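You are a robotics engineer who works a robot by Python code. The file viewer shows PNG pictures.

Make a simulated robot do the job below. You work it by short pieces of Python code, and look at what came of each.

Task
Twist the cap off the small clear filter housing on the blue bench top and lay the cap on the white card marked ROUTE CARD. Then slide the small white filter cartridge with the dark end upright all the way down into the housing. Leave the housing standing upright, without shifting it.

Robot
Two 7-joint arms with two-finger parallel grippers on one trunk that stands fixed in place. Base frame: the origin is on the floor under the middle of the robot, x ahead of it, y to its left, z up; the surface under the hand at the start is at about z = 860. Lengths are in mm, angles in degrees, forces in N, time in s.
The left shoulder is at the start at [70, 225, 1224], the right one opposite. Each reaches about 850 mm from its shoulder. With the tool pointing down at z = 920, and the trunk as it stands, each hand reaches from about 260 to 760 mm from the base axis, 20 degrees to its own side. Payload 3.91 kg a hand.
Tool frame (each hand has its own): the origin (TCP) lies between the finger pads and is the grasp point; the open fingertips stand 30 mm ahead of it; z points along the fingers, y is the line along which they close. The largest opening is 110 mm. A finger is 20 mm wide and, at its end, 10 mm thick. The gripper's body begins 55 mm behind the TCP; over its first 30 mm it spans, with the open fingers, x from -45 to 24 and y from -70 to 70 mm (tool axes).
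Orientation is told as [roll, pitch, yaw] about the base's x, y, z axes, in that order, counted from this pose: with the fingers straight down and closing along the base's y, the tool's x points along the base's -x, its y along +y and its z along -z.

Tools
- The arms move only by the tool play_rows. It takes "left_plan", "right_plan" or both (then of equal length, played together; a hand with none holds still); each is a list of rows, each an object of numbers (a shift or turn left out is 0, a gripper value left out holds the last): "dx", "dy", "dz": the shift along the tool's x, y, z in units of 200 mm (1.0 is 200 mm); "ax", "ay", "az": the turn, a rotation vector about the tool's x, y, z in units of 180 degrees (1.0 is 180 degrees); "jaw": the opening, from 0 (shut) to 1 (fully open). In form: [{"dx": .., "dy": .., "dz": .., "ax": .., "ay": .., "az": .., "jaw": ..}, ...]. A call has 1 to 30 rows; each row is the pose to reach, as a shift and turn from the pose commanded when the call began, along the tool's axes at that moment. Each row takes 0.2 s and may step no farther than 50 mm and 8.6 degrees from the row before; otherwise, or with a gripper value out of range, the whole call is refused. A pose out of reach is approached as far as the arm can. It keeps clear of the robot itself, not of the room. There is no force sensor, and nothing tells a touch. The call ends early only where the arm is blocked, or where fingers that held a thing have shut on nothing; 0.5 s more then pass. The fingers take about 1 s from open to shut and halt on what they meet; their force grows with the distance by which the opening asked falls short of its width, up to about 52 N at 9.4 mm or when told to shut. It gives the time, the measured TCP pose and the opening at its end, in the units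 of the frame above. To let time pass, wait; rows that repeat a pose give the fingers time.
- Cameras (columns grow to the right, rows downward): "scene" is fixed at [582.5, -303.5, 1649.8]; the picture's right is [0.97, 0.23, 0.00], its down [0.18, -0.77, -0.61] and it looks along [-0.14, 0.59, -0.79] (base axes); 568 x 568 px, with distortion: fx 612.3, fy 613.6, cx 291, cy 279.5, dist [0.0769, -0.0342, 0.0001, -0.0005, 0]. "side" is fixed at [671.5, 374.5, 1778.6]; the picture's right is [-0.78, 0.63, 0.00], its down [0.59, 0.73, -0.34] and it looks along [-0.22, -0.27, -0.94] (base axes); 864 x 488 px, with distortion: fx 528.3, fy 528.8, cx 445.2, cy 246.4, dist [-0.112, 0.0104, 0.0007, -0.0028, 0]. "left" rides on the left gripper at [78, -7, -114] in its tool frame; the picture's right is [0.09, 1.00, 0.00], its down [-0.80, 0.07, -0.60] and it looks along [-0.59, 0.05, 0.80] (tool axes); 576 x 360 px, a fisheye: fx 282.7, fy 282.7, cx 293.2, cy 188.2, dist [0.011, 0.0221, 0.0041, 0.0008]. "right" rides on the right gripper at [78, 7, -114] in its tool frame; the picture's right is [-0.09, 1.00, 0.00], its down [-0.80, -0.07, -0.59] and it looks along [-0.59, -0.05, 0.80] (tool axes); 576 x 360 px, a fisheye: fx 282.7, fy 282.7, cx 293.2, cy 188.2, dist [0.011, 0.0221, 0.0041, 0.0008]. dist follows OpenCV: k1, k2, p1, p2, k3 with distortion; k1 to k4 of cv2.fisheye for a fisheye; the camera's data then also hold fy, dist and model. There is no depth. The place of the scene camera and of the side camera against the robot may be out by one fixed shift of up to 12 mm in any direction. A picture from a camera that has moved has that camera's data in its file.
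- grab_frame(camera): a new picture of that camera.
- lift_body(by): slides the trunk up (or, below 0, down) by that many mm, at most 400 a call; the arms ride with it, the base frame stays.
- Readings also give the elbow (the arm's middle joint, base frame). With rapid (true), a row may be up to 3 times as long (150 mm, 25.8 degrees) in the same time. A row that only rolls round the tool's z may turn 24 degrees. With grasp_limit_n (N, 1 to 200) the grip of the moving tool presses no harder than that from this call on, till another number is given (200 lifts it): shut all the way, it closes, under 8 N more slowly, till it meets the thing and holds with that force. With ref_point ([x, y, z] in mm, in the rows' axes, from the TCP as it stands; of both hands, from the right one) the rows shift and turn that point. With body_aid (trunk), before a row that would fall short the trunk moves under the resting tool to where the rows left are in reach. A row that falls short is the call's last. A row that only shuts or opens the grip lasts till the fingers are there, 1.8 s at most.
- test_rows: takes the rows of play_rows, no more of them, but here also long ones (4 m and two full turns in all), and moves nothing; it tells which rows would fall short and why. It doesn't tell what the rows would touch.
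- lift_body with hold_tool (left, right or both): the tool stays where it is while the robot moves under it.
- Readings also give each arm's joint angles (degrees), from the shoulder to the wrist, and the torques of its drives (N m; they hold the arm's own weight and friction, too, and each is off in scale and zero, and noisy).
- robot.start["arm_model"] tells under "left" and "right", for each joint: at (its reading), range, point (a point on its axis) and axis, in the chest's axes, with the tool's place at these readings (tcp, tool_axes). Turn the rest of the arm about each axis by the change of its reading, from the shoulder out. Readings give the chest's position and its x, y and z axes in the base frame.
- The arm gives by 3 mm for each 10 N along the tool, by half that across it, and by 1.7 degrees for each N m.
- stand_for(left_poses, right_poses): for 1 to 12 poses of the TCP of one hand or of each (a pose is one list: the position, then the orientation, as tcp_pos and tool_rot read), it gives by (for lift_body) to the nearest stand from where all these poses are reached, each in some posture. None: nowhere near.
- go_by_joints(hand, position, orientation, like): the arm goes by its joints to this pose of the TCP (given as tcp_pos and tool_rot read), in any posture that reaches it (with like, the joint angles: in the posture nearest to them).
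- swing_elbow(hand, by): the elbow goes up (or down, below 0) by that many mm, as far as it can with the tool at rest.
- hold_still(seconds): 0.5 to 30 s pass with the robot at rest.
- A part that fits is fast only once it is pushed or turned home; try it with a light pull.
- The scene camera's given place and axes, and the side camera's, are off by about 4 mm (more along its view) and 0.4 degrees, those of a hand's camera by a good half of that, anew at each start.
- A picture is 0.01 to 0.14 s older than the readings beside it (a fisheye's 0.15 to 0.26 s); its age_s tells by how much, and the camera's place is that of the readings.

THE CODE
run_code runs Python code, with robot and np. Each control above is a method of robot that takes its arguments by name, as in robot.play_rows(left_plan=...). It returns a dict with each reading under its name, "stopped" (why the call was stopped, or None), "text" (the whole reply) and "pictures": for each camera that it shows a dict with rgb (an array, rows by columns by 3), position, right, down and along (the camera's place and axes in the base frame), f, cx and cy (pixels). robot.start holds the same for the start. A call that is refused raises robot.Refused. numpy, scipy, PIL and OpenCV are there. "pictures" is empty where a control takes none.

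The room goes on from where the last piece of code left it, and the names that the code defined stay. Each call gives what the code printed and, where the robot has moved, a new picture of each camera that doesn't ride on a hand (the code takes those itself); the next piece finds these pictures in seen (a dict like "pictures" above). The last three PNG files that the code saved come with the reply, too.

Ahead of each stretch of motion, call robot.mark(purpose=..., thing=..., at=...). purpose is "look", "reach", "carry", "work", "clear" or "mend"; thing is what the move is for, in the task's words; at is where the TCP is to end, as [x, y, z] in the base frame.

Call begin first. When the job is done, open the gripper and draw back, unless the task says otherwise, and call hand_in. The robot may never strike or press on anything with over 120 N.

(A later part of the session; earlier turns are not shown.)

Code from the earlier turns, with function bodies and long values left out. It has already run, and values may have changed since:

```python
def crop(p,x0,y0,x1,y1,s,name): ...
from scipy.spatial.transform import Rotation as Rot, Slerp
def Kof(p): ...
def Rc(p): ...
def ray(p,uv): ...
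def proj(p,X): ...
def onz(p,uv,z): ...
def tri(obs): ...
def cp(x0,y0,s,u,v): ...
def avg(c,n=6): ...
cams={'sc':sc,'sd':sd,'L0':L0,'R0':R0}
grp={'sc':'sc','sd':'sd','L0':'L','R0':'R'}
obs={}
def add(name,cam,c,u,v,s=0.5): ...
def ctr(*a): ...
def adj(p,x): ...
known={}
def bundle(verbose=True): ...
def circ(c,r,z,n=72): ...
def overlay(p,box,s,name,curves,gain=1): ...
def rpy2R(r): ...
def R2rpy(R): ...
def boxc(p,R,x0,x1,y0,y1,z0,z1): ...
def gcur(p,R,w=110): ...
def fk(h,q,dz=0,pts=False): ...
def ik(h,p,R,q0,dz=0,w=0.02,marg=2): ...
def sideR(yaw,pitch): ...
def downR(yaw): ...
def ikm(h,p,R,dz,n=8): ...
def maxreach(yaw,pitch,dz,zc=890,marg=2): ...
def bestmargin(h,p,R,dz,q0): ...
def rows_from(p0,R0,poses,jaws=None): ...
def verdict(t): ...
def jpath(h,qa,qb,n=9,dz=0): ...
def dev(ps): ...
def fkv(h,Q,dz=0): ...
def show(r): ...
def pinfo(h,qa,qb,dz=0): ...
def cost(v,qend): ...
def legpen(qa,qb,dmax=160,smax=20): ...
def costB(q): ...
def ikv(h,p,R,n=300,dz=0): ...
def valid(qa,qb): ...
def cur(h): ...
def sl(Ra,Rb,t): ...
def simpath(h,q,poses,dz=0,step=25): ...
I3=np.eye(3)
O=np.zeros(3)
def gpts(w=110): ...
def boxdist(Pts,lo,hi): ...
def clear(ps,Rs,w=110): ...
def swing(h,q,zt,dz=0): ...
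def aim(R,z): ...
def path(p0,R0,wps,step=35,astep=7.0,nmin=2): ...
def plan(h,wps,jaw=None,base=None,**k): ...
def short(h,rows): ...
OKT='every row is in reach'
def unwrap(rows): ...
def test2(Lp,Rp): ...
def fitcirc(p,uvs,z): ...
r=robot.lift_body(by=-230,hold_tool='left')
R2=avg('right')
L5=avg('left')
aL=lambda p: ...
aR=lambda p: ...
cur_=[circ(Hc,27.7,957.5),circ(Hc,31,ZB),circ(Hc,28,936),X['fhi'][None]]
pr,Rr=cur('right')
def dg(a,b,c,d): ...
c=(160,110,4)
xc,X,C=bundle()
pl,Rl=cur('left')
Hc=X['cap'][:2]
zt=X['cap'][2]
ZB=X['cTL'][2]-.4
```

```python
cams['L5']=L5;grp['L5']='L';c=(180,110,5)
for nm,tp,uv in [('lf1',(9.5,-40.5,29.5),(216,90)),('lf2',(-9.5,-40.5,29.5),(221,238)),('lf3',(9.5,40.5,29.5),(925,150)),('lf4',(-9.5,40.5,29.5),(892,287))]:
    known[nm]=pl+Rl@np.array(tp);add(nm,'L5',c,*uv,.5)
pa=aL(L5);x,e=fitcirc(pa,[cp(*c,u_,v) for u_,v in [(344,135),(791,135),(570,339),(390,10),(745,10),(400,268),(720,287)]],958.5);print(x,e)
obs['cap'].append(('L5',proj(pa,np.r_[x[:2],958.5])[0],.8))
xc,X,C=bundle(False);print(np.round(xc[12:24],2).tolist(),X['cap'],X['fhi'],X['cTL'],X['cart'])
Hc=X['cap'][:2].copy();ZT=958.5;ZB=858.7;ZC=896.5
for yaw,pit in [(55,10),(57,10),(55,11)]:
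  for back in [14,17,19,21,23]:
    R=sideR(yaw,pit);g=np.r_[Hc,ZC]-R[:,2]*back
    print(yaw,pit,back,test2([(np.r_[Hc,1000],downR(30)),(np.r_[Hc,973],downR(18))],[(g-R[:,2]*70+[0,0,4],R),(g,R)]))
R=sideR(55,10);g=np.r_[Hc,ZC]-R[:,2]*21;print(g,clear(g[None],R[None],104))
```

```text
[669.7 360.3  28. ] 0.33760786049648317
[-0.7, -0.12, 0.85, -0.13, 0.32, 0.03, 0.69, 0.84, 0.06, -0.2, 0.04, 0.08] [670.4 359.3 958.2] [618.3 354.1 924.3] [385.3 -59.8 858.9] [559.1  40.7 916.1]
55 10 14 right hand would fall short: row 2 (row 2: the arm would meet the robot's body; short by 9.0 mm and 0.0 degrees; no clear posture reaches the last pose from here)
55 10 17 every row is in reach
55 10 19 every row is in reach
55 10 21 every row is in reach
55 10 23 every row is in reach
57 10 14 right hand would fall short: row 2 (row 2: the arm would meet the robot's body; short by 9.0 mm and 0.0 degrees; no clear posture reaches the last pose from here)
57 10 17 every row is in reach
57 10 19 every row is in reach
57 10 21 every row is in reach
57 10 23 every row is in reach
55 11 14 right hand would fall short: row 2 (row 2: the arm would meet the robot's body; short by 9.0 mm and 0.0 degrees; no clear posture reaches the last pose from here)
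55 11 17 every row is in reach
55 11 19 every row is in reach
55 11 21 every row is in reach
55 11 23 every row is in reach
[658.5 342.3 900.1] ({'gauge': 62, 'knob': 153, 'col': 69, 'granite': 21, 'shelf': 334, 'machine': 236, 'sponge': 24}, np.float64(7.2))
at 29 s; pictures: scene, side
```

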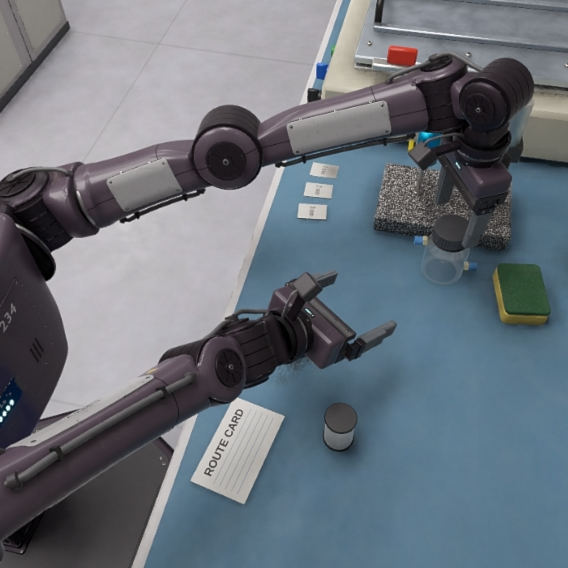

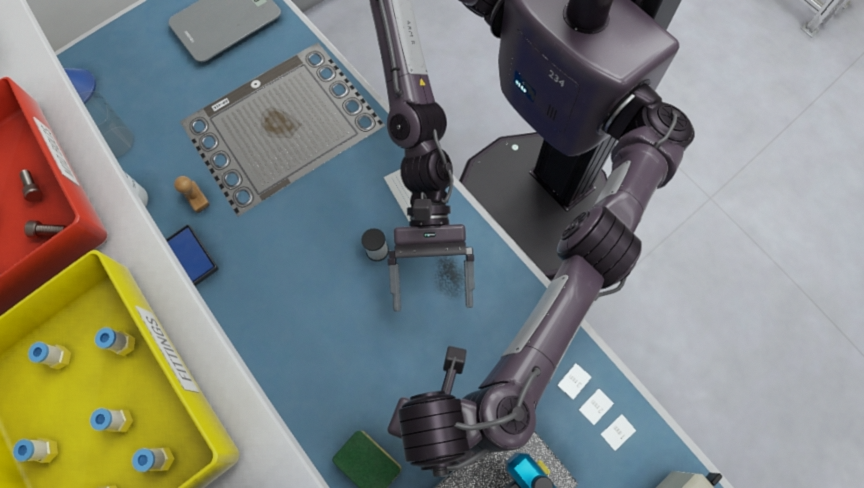

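```python
Hc=np.array([670.2,359.4])
CMD={'left':(np.array([669.5,358.3,1000.8]),rpy2R([.15,.2,30.1])),'right':(np.array([541.6,185.2,955.3]),rpy2R([.35,68.2,-125.7]))}
def both(Lp=None,Rp=None,jl=None,jr=None,test=True,**kw):
    n=max(len(Lp or []),len(Rp or []));a={}
    for h,ps,j in[('left',Lp,jl),('right',Rp,jr)]:
        if ps:
            ps=ps+[ps[-1]]*(n-len(ps));js=j if isinstance(j,list) else [j]*n
            a[h+'_plan']=unwrap(rows_from(*CMD[h],ps,[None if x is None else x/110 for x in js]))
    if test:
        t=robot.test_rows(**a)['text']
        if t!=OKT: print('NOT MOVED',t);return None
    r=robot.play_rows(**a,**kw);show(r)
    for h,ps in[('left',Lp),('right',Rp)]:
        if ps:
            CMD[h]=(np.array(ps[-1][0],float),ps[-1][1]) if r['stopped'] is None else cur(h)
    for h in CMD: print('  err',h,cur(h)[0]-CMD[h][0],np.degrees(Rot.from_matrix(cur(h)[1]@CMD[h][1].T).as_rotvec()))
    return r
RG=sideR(55,10);gR=np.r_[Hc,ZC]-RG[:,2]*19.5
Rp=path(*CMD['right'],[(gR-RG[:,2]*75+[0,0,4],sideR(55,12)),(gR,RG)],step=22)
Lp=path(*CMD['left'],[(np.r_[Hc,973],downR(18))],nmin=len(Rp))
robot.mark(purpose='reach',thing='filter housing and its cap',at=gR.tolist())
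r=both(Lp,Rp)
R3=avg('right');L6=avg('left')
cur_=[circ(Hc,27.7,ZT),circ(Hc,31,ZB),circ(Hc,31,ZC),X['fhi'][None]]
overlay(aR(R3),(120,40,480,260),3,'a.png',cur_,1.3);overlay(aL(L6),(120,20,480,240),3,'b.png',cur_,1.3)
crop(avg('scene'),340,170,520,330,6,'c.png')
```

```text
t 33.5 stopped None chest [5.6, 1.8, 993.2]
  left [671.7, 360.8, 972.1] [0.1, 0.0, 17.7] w 80.2 q [103.8, 17.0, 16.2, 1.8, -53.7, -115.1, 55.9] tau [22.4, -1.09, 0.76, 7.09, -0.16, -0.08, 0.13] elb [346.5, 317.4, 1078.8]
  right [659.7, 343.8, 900.3] [-0.5, 79.6, -125.5] w 104.0 q [83.9, -18.7, -88.5, 40.3, -7.5, -4.8, -95.8] tau [19.73, -0.8, 6.46, 1.24, 2.04, -0.03, -0.07] elb [346.0, -108.2, 964.8]
   ["left joints allow a turn about the tool's z of: [0.0, -120.0]", "right joints allow a turn about the tool's z of: [40.0, -60.0]"]
  err left [ 1.5  1.4 -0.9] [ 0.1  0.  -0.3]
  err right [0.5 0.1 0.4] [-0.3  0.3 -0. ]
at 34 s; pictures: scene, side, a.png, b.png, c.png
```

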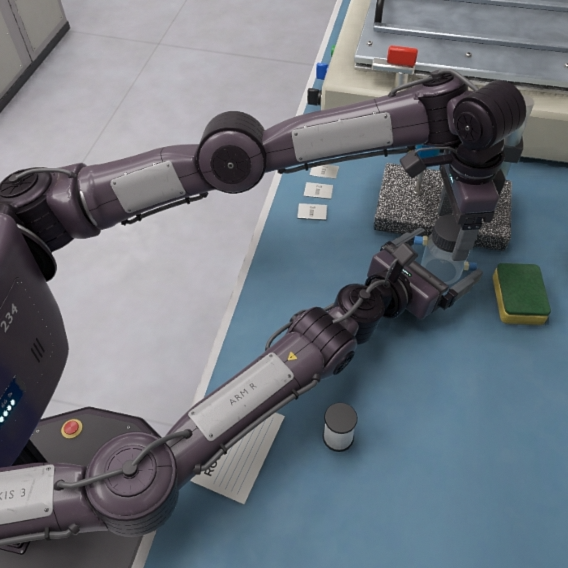

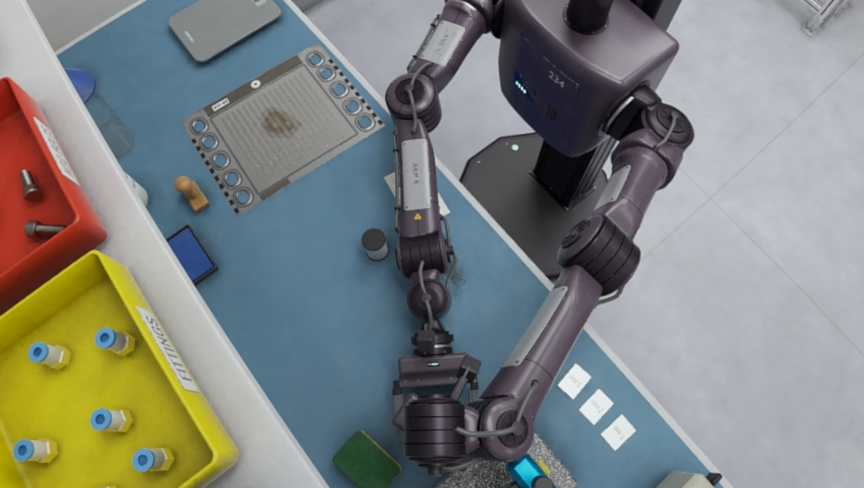

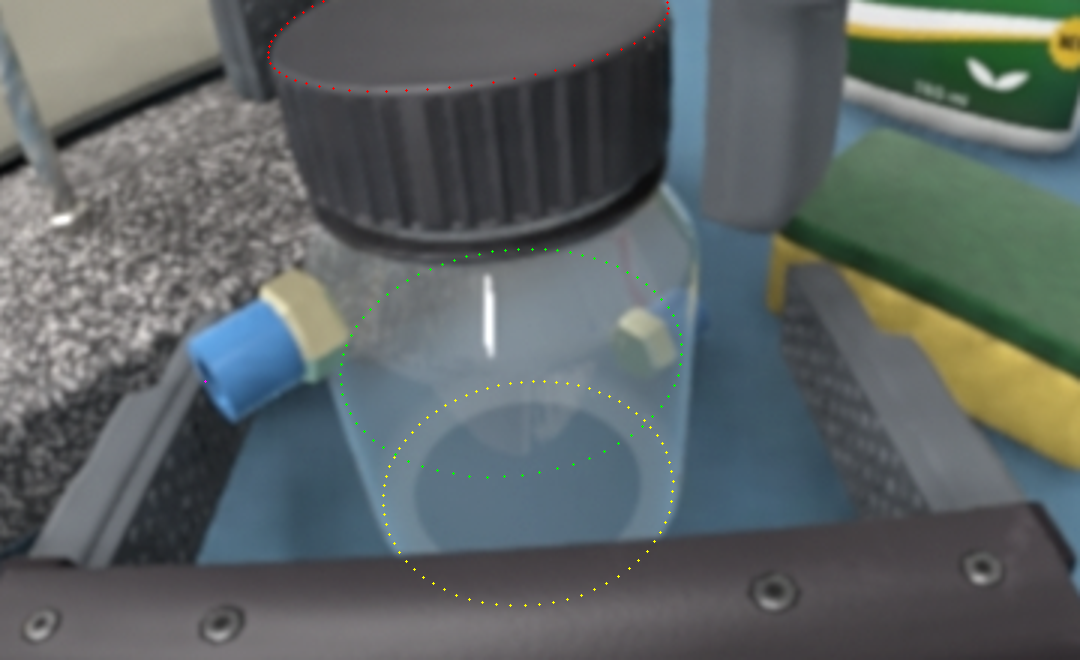

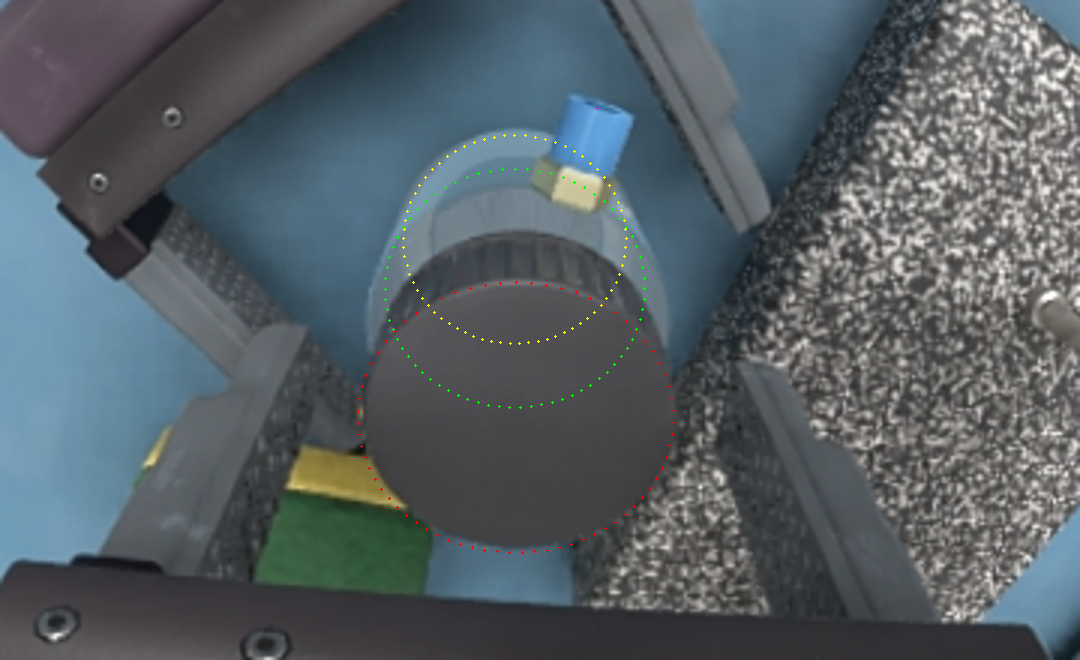

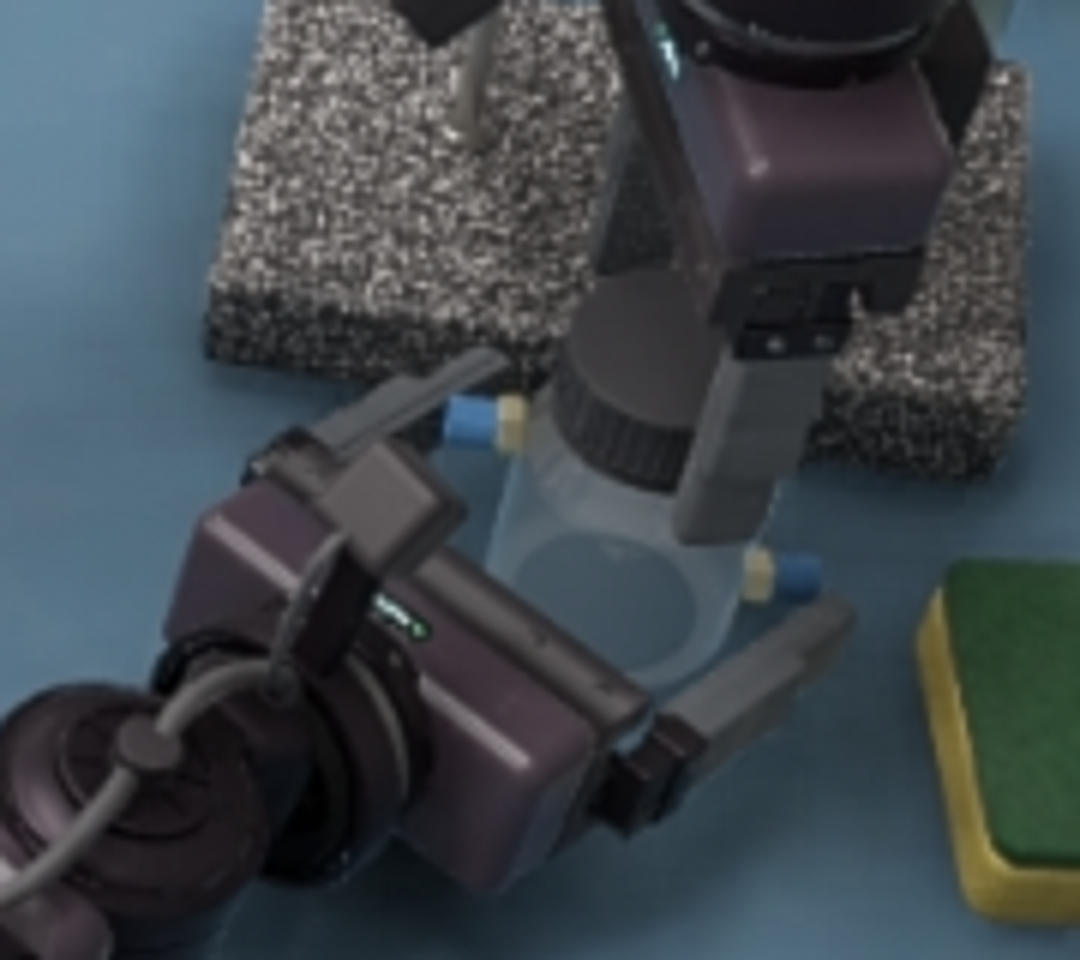

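```python
x,e=fitcirc(aL(L6),[cp(120,20,3,u_,v) for u_,v in [(516,280),(363,415),(672,418),(517,548),(410,320),(625,320),(410,510),(628,508)]],ZT);print(x,e)
off=cur('left')[0][:2]-x[:2];print('tool minus cap',off)
off=np.clip(off,-2.5,2.5)
CMD['left']=(np.r_[Hc+off,972.6],CMD['left'][1])
robot.mark(purpose='reach',thing='filter housing and its cap',at=gR.tolist())
Lp=[(np.r_[Hc,973],downR(18))]*7;Rp=[CMD['right']]*7
r=both(Lp,Rp,jl=[80,80,70,62,56,40,0],jr=[85,70,64,55,0,0,0])
R4=avg('right');L7=avg('left')
overlay(aR(R4),(120,10,480,230),3,'a.png',cur_,1.3);overlay(aL(L7),(120,20,480,240),3,'b.png',cur_,1.3)
```

```text
[669.4 359.4  27.1] 0.2706565572818569
tool minus cap [2.3 1.4]
t 37.2 stopped None chest [5.5, 1.7, 993.2]
  left [669.0, 359.9, 972.3] [0.0, 0.3, 17.5] w 54.7 q [104.1, 17.1, 16.5, 1.2, -54.1, -115.3, 56.2] tau [22.6, 0.04, -0.16, 8.19, -0.23, -0.52, 0.07] elb [342.0, 320.7, 1077.2]
  right [658.9, 343.2, 900.0] [0.6, 79.8, -124.2] w 63.7 q [83.8, -18.8, -88.6, 40.2, -7.1, -4.7, -96.0] tau [18.89, 0.64, 5.32, 0.17, 1.88, -0.36, 0.05] elb [344.5, -107.9, 960.4]
   ["left joints allow a turn about the tool's z of: [0.0, -110.0]", "right joints allow a turn about the tool's z of: [40.0, -60.0]"]
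  err left [-1.2  0.5 -0.7] [-0.1  0.3 -0.5]
  err right [-0.3 -0.5  0.1] [-0.2  0.   0.2]
at 37 s; pictures: scene, side, a.png, b.png
```

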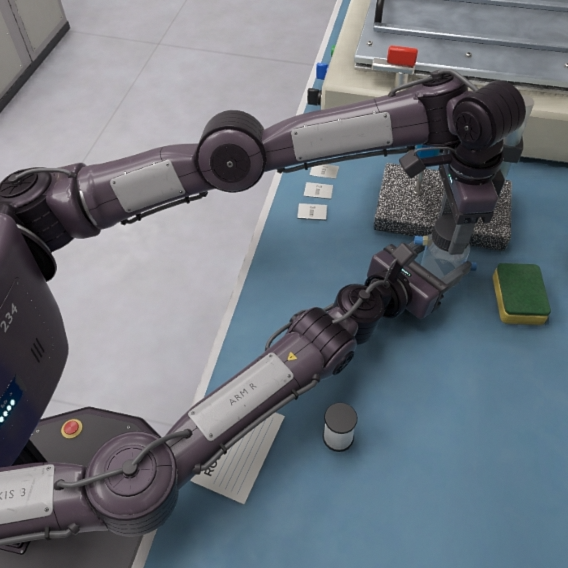

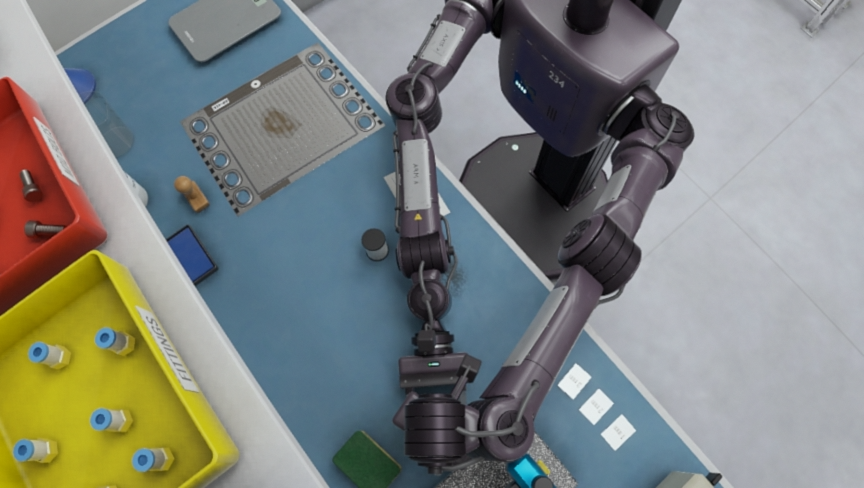

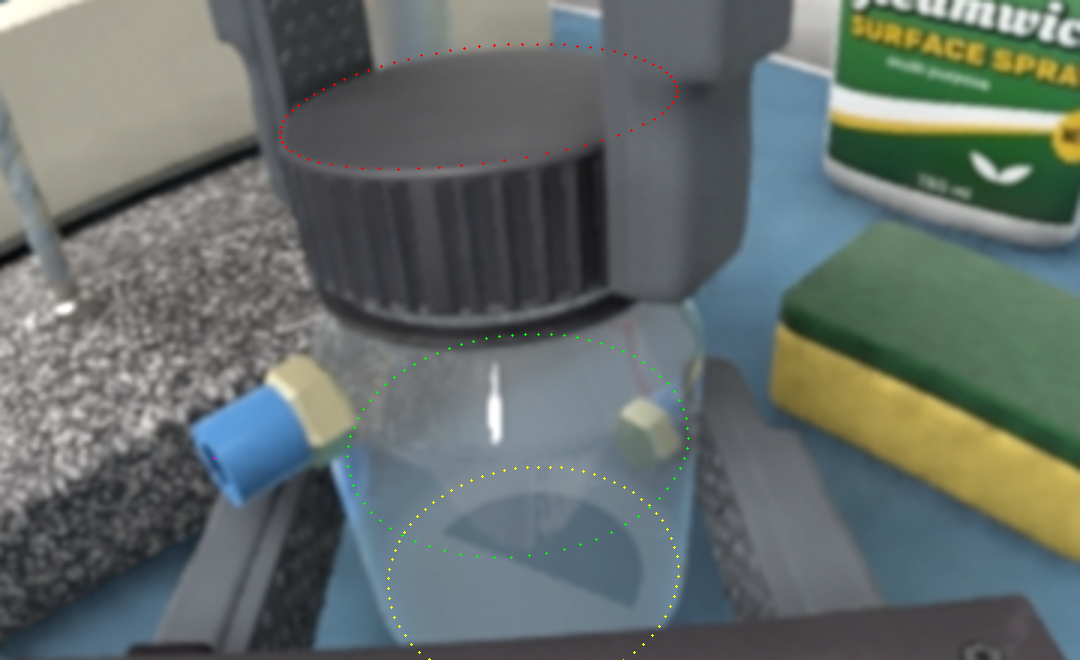

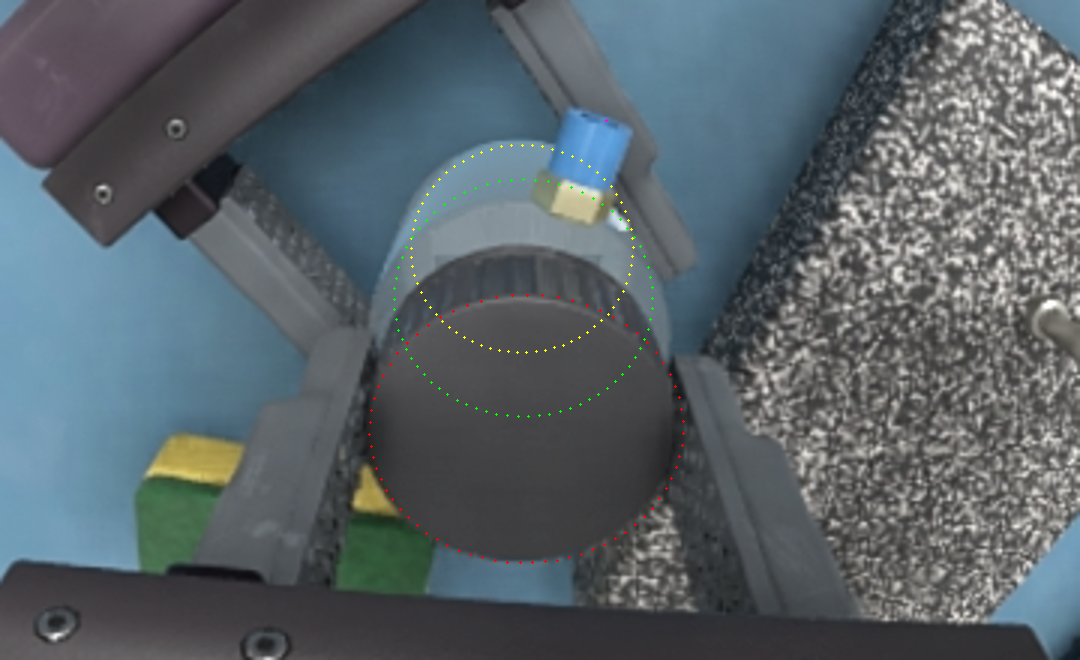

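```python
robot.mark(purpose='work',thing='cap of the filter housing',at=[Hc[0],Hc[1],974])
Lp=path(*CMD['left'],[(np.r_[Hc,974],downR(131))],astep=8.2)
r=both(Lp)
R5=avg('right');L8=avg('left')
overlay(aR(R5),(120,10,480,230),3,'a.png',cur_,1.3);overlay(aL(L8),(120,20,480,240),3,'b.png',cur_,1.3)
```

```text
t 40.5 stopped None chest [5.8, 1.9, 993.2]
  left [671.2, 359.3, 972.8] [-0.3, 0.3, 130.9] w 54.7 q [104.8, 17.3, 15.8, 0.4, -54.7, -114.2, 170.0] tau [22.68, -1.56, 0.86, 6.62, -0.11, -0.86, 0.22] elb [338.7, 318.8, 1086.4]
  right [657.8, 342.9, 900.0] [1.5, 80.3, -123.1] w 62.9 q [83.5, -18.1, -88.8, 41.3, -6.4, -4.8, -96.2] tau [19.94, 1.15, 6.3, -1.05, 2.25, -0.95, 0.11] elb [348.3, -113.6, 960.9]
   ["left joints allow a turn about the tool's z of: [120.0, 0.0]"]
  err left [ 1.  -0.1 -1.2] [-0.  -0.4 -0.1]
  err right [-1.4 -0.8  0.1] [ 0.1 -0.4  0.4]
at 41 s; pictures: scene, side, a.png, b.png
```

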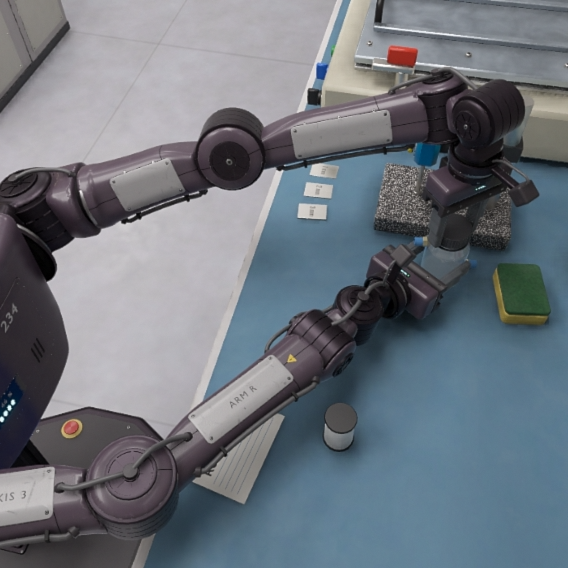

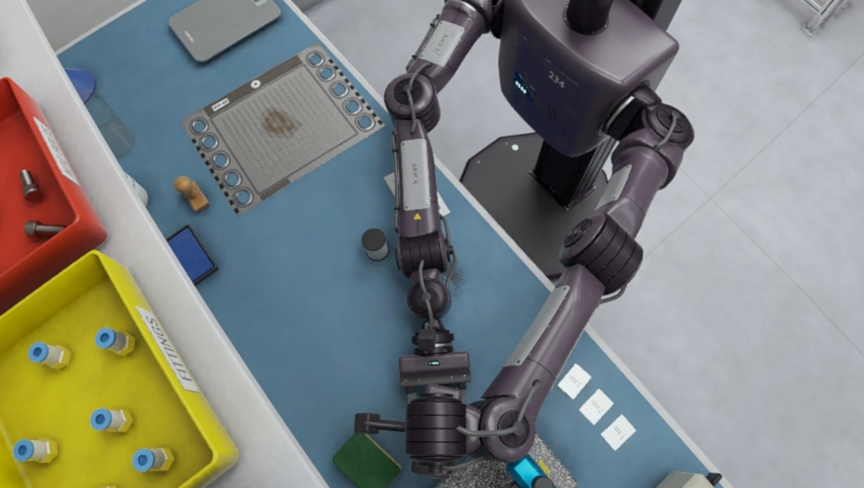

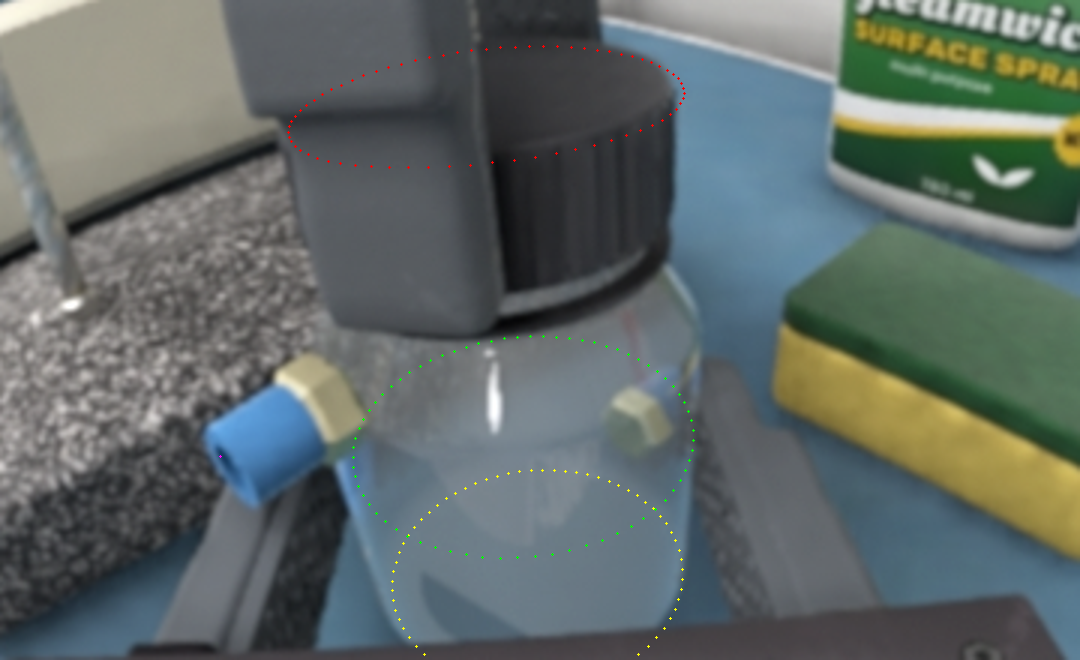

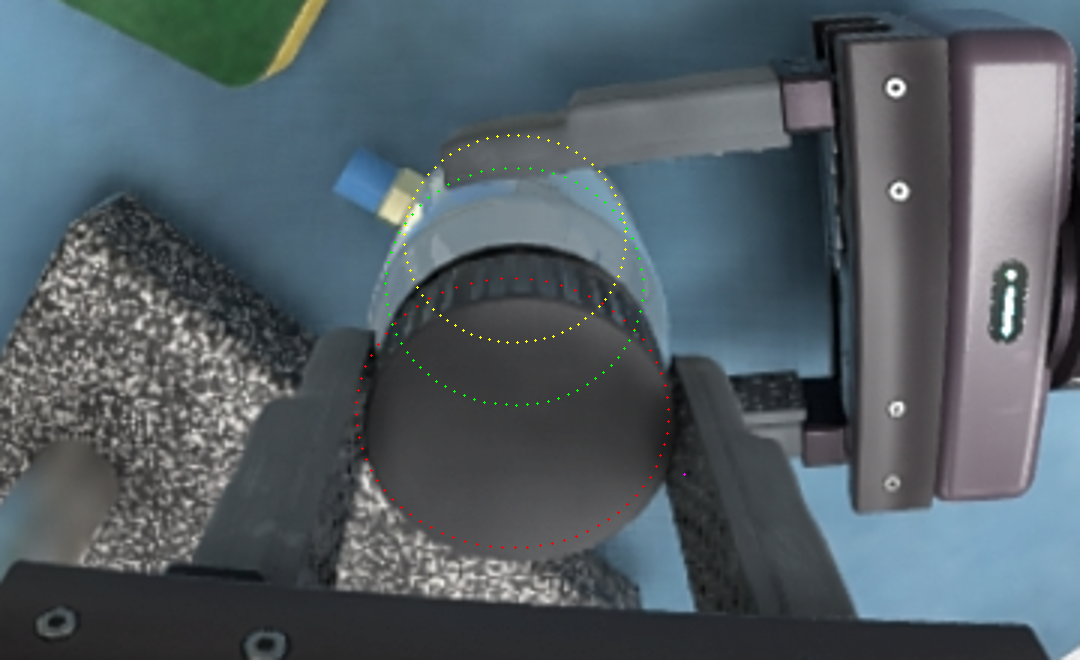

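```python
def turnback(y0=131,y1=18):
    p=CMD['left'][0];ys=[y0]+list(y0+(y1-y0)*np.array([.1,.3,.5,.7,.9,1]))
    return both([(p,downR(y)) for y in ys],jl=72)
robot.mark(purpose='reach',thing='cap of the filter housing',at=[Hc[0],Hc[1],974])
r=turnback()
R6=avg('right');L9=avg('left')
overlay(aR(R6),(120,10,480,230),3,'a.png',cur_,1.3);overlay(aL(L9),(120,20,480,240),3,'b.png',cur_+[circ(cur('left')[0],27.1,ZT+1)],1.3)
```

```text
t 42.9 stopped None chest [5.3, 3.1, 993.5]
  left [668.7, 359.5, 972.9] [-0.1, 0.0, 17.7] w 71.8 q [103.5, 17.1, 17.8, 2.1, -55.4, -116.1, 57.6] tau [21.55, -1.18, 0.23, 7.12, -0.2, -0.03, 0.2] elb [344.5, 318.8, 1077.4]
  right [658.4, 343.6, 900.4] [-0.2, 79.9, -125.1] w 62.9 q [83.6, -18.7, -88.7, 40.2, -6.9, -4.6, -96.0] tau [19.82, -1.72, 6.57, 0.34, 2.12, 0.08, -0.12] elb [343.2, -108.4, 966.0]
   ["left joints allow a turn about the tool's z of: [0.0, -110.0]"]
  err left [-1.5  0.1 -1.1] [-0.1 -0.  -0.3]
  err right [-0.8 -0.1  0.5] [-0.1  0.1  0.1]
at 43 s; pictures: scene, side, a.png, b.png
```

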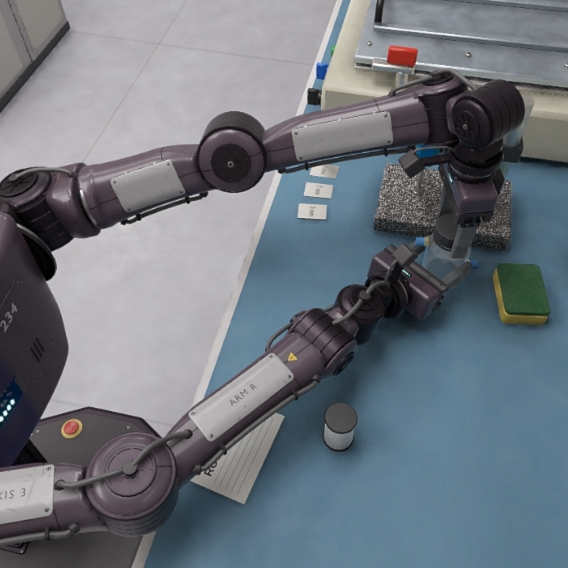

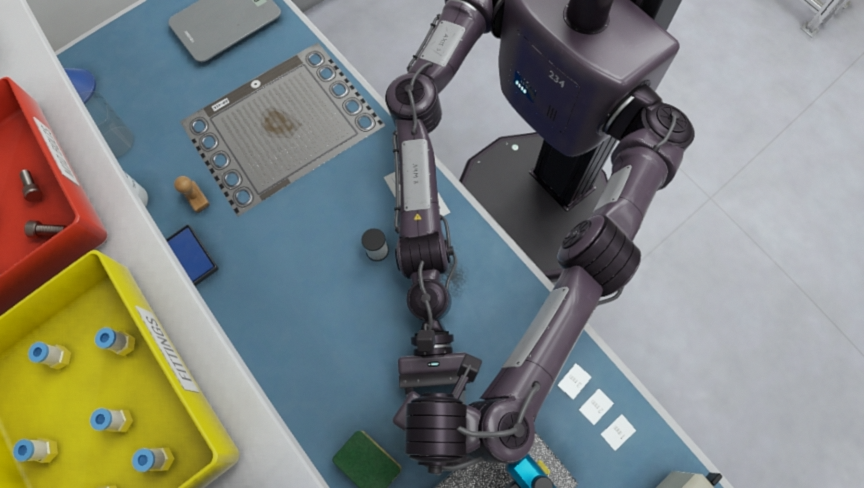

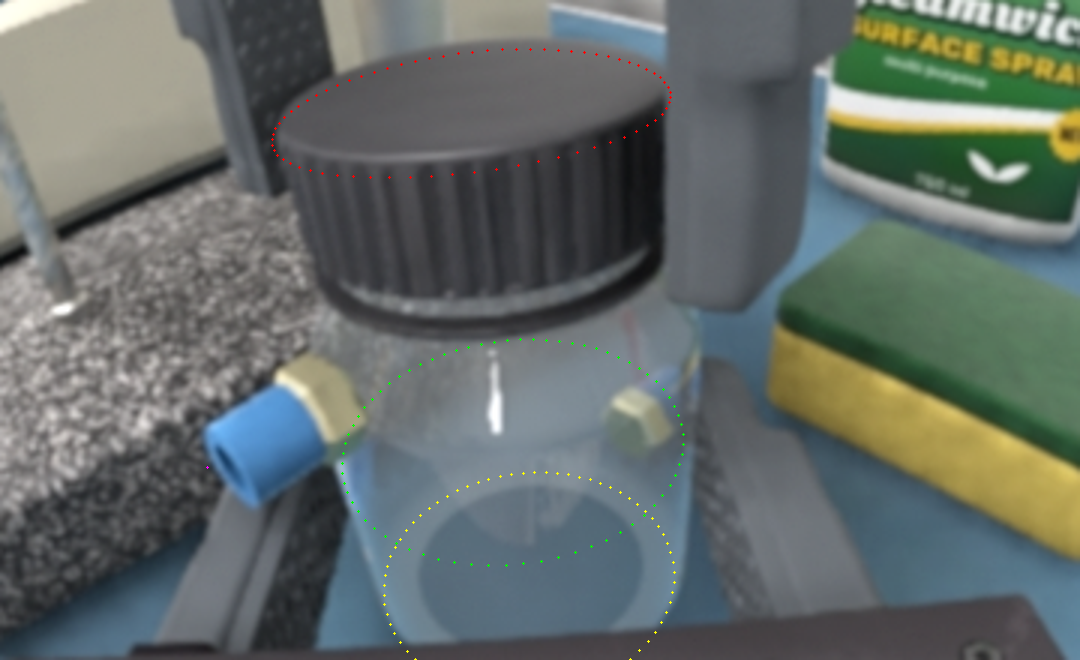

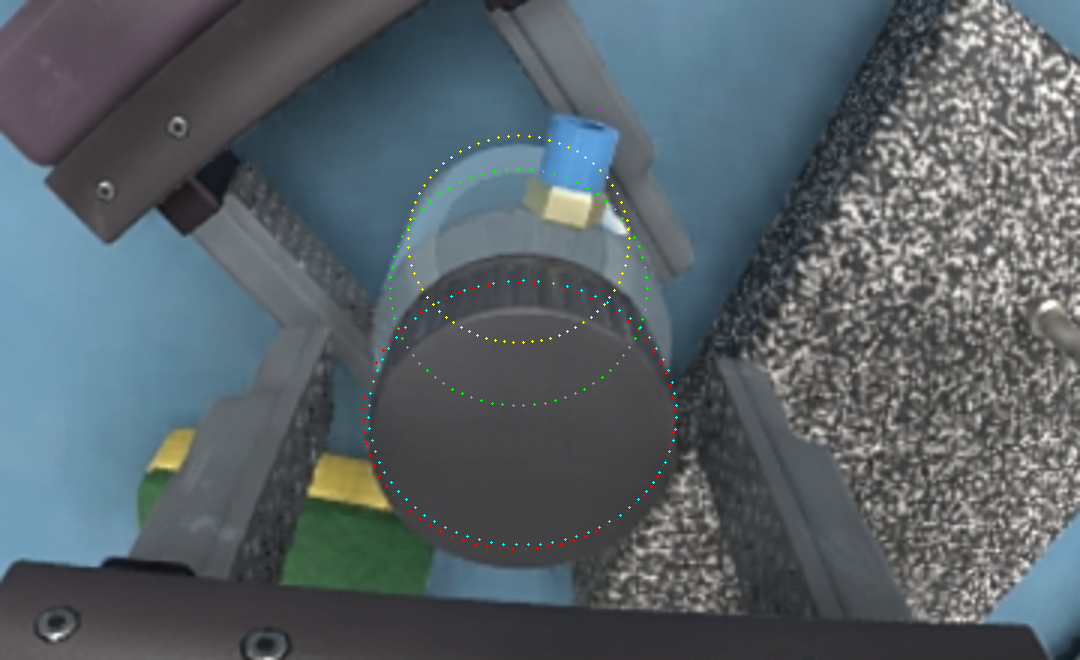

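```python
def intool(p,pos,R):
    q=dict(p);q['position']=R.T@(p['position']-pos);q['right'],q['down'],q['along']=Rc(p)@R;return q
LT=intool(C['L5'],pl,Rl);RT=intool(C['R2'],pr,Rr)
print(LT['position'],np.round(Rc(LT),3).tolist());print(intool(L5,pl,Rl)['position'],intool(L9,*cur('left'))['position'],np.round(Rc(intool(L9,*cur('left'))),3).tolist())
print([np.round(proj(C['L5'],known[n])[0]-obs[n][0][1],1).tolist() for n in['lf1','lf2','lf3','lf4']])
for k in range(3):
    g=robot.grab_frame(camera='left');print(g['pictures']['left']['position'],g.get('left_tcp_pos'))
tl=lambda p:dict(LT,rgb=p['rgb']);tr=lambda p:dict(RT,rgb=p['rgb'])
c=(120,20,3)
for nm,z,pts in [('L6',14,[(516,280),(363,415),(672,418),(517,548),(410,320),(625,320),(410,510),(628,508)]),('L7',14,[(521,296),(369,430),(676,433),(521,561)]),('L9',13.5,[(527,308),(372,440),(684,445),(527,570)])]:
    print(nm,fitcirc(LT,[cp(*c,a,b) for a,b in pts],z))
overlay(tl(L9),(120,20,480,240),3,'b.png',[circ([0,0],27.1,13.5)]+gcur(O,I3,71.8)[1:3],1.3)
```

```text
[  76.9   -7.4 -113.9] [[0.091, 0.996, -0.004], [-0.8, 0.071, -0.596], [-0.593, 0.058, 0.803]]
[  77.4   -6.8 -114.6] [  77.3   -7.2 -114.6] [[0.088, 0.996, 0.001], [-0.8, 0.071, -0.596], [-0.593, 0.052, 0.803]]
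[[-0.2, 0.3], [-0.0, -0.3], [-0.1, -0.2], [-0.3, -0.0]]
[ 597.2  329.3 1087.5] None
[ 597.2  329.3 1087.5] None
[ 597.2  329.3 1087.5] None
L6 (array([-0.5, -0.4, 27.4]), np.float64(0.2744878686465526))
L7 (array([-3.4,  0.8, 27.7]), np.float64(0.20287886075170292))
L9 (array([-5.1,  2. , 28. ]), np.float64(0.1084911700783664))
at 43 s; pictures: b.png
```

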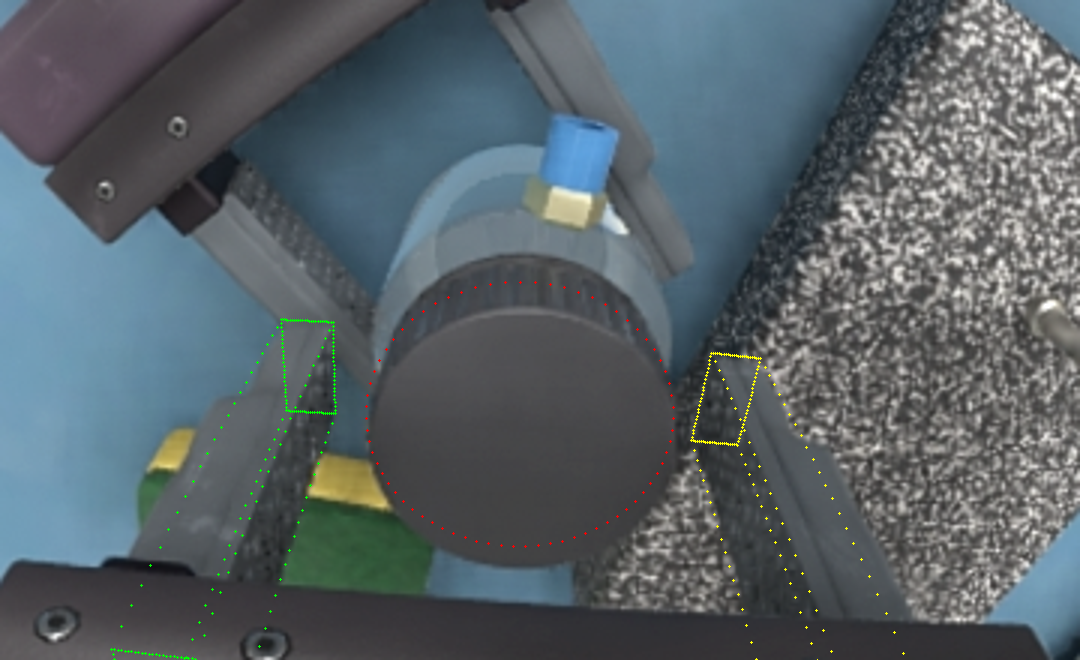

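```python
A=Hc+[2.3,2.2]
def stroke(z0,z1,y0=18,y1=131):
    s0=(np.r_[A,z0],downR(y0));ps=path(*s0,[(np.r_[A,z1],downR(y1))],astep=8.2)
    return both([s0,s0]+ps,jl=[62,0]+[0]*len(ps))
robot.mark(purpose='work',thing='cap of the filter housing',at=[A[0],A[1],976.5])
r=stroke(975,976.5)
R7=avg('right');L10=avg('left')
overlay(aR(R7),(120,10,480,230),3,'a.png',cur_,1.3);crop(L10,120,20,480,240,3,'b.png')
```

```text
t 47.2 stopped None chest [5.2, 2.8, 994.8]
  left [670.8, 361.1, 975.9] [0.0, 0.2, 130.8] w 54.0 q [103.9, 17.1, 16.4, 1.9, -53.4, -115.0, 168.6] tau [22.35, -0.99, -0.06, 7.25, -0.15, -0.65, 0.2] elb [341.7, 316.1, 1082.9]
  right [658.0, 344.4, 900.0] [0.9, 80.1, -123.8] w 62.9 q [83.4, -18.6, -88.8, 40.4, -6.6, -4.4, -96.2] tau [19.87, 1.42, 6.71, -0.55, 2.34, -0.78, 0.06] elb [343.2, -108.4, 966.0]
   ["left joints allow a turn about the tool's z of: [110.0, 0.0]"]
  err left [-1.7 -0.5 -0.6] [-0.2 -0.1 -0.2]
  err right [-1.2  0.7  0.1] [-0.  -0.2  0.3]
at 47 s; pictures: scene, side, a.png, b.png
```

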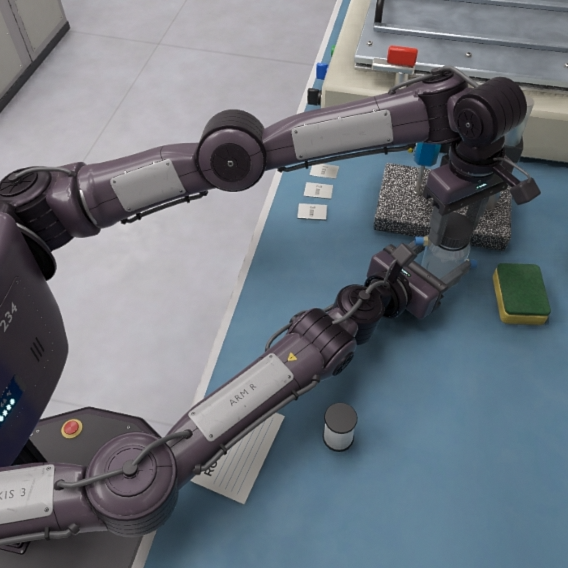

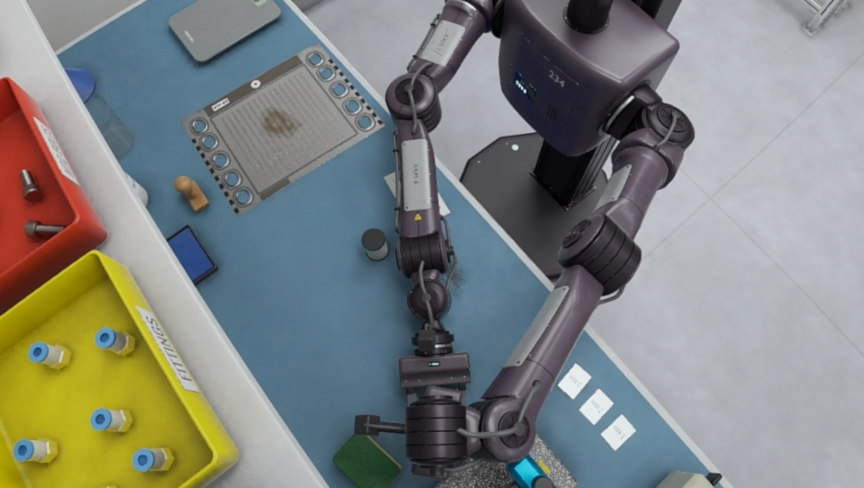

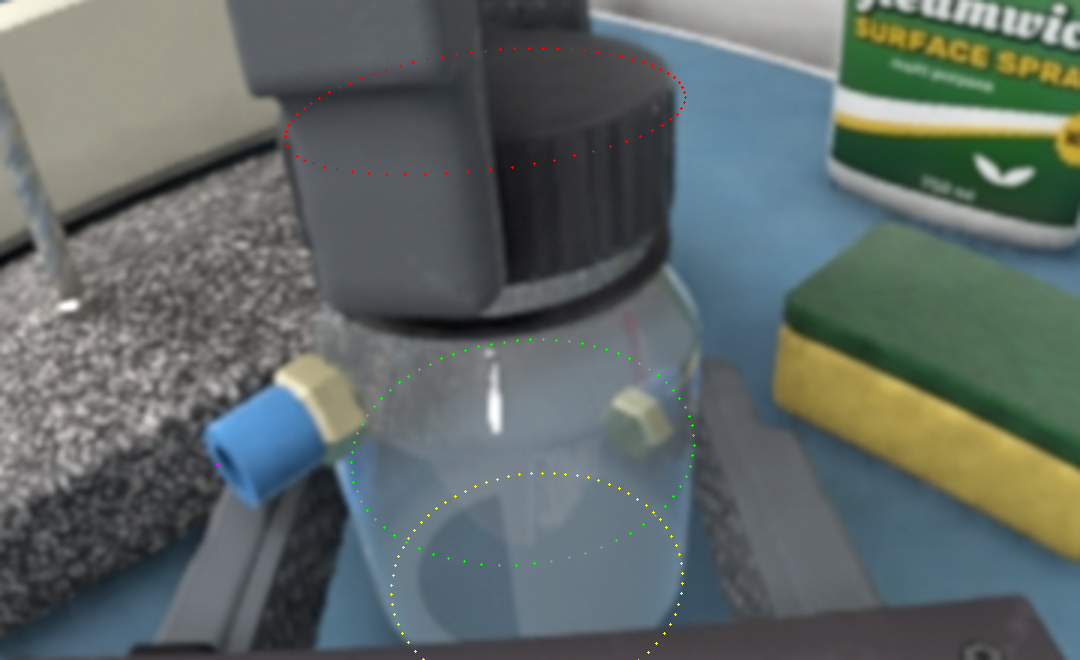

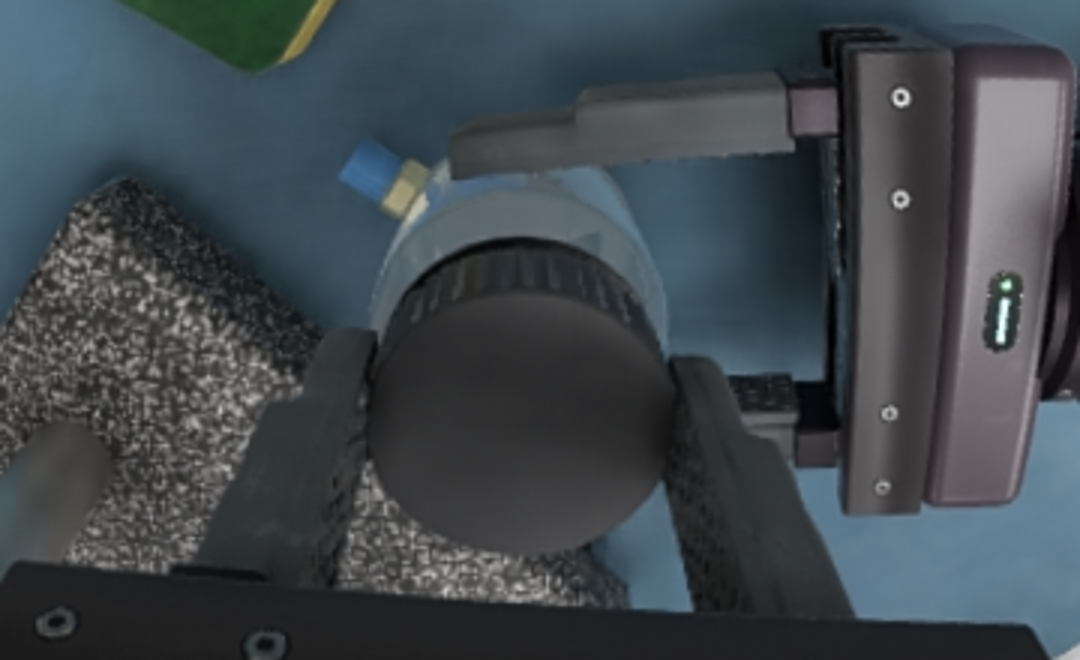

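```python
robot.mark(purpose='reach',thing='cap of the filter housing',at=[A[0],A[1],976.5])
r=turnback()
R8=avg('right');L11=avg('left')
if r and r['stopped'] is None:
    robot.mark(purpose='work',thing='cap of the filter housing',at=[A[0],A[1],978.5])
    r=stroke(976.5,978.5)
R9=avg('right');L12=avg('left')
crop(R8,160,0,400,180,4,'a.png');crop(R9,160,0,400,180,4,'b.png');crop(L12,120,20,480,240,3,'c.png')
```

```text
t 49.4 stopped None chest [5.4, 2.3, 993.5]
  left [670.0, 361.4, 976.8] [0.1, 0.0, 17.6] w 71.9 q [103.0, 16.7, 17.5, 3.8, -53.0, -116.7, 55.0] tau [21.63, -1.99, 0.25, 7.41, -0.12, -0.18, 0.09] elb [343.0, 319.7, 1076.4]
  right [659.6, 342.0, 901.2] [0.0, 79.9, -125.1] w 62.9 q [83.6, -18.7, -88.6, 40.3, -7.0, -4.7, -96.0] tau [19.98, -1.56, 6.77, 0.63, 2.27, 0.01, -0.03] elb [346.0, -108.0, 962.2]
   ["left joints allow a turn about the tool's z of: [0.0, -120.0]"]
  err left [-2.5 -0.2  0.3] [ 0.1  0.  -0.4]
  err right [ 0.4 -1.7  1.3] [-0.1  0.1 -0.1]
t 53.8 stopped None chest [4.8, 2.3, 993.7]
  left [670.2, 360.8, 978.7] [-0.3, 0.0, 130.8] w 54.7 q [104.4, 17.1, 16.0, 1.5, -53.6, -115.1, 168.9] tau [22.52, 0.28, 0.25, 7.5, -0.16, -0.61, 0.15] elb [341.6, 321.5, 1085.1]
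  right [659.4, 341.9, 901.3] [1.2, 79.9, -123.6] w 62.7 q [83.6, -18.7, -88.8, 40.2, -6.9, -4.6, -96.1] tau [20.12, 0.25, 6.8, -0.23, 2.24, -0.53, 0.05] elb [346.2, -111.5, 963.7]
   ["left joints allow a turn about the tool's z of: [110.0, 0.0]"]
  err left [-2.3 -0.8  0.2] [ 0.2 -0.2 -0.2]
  err right [ 0.2 -1.8  1.4] [-0.2 -0.1  0.2]
at 54 s; pictures: scene, side, a.png, b.png, c.png
```

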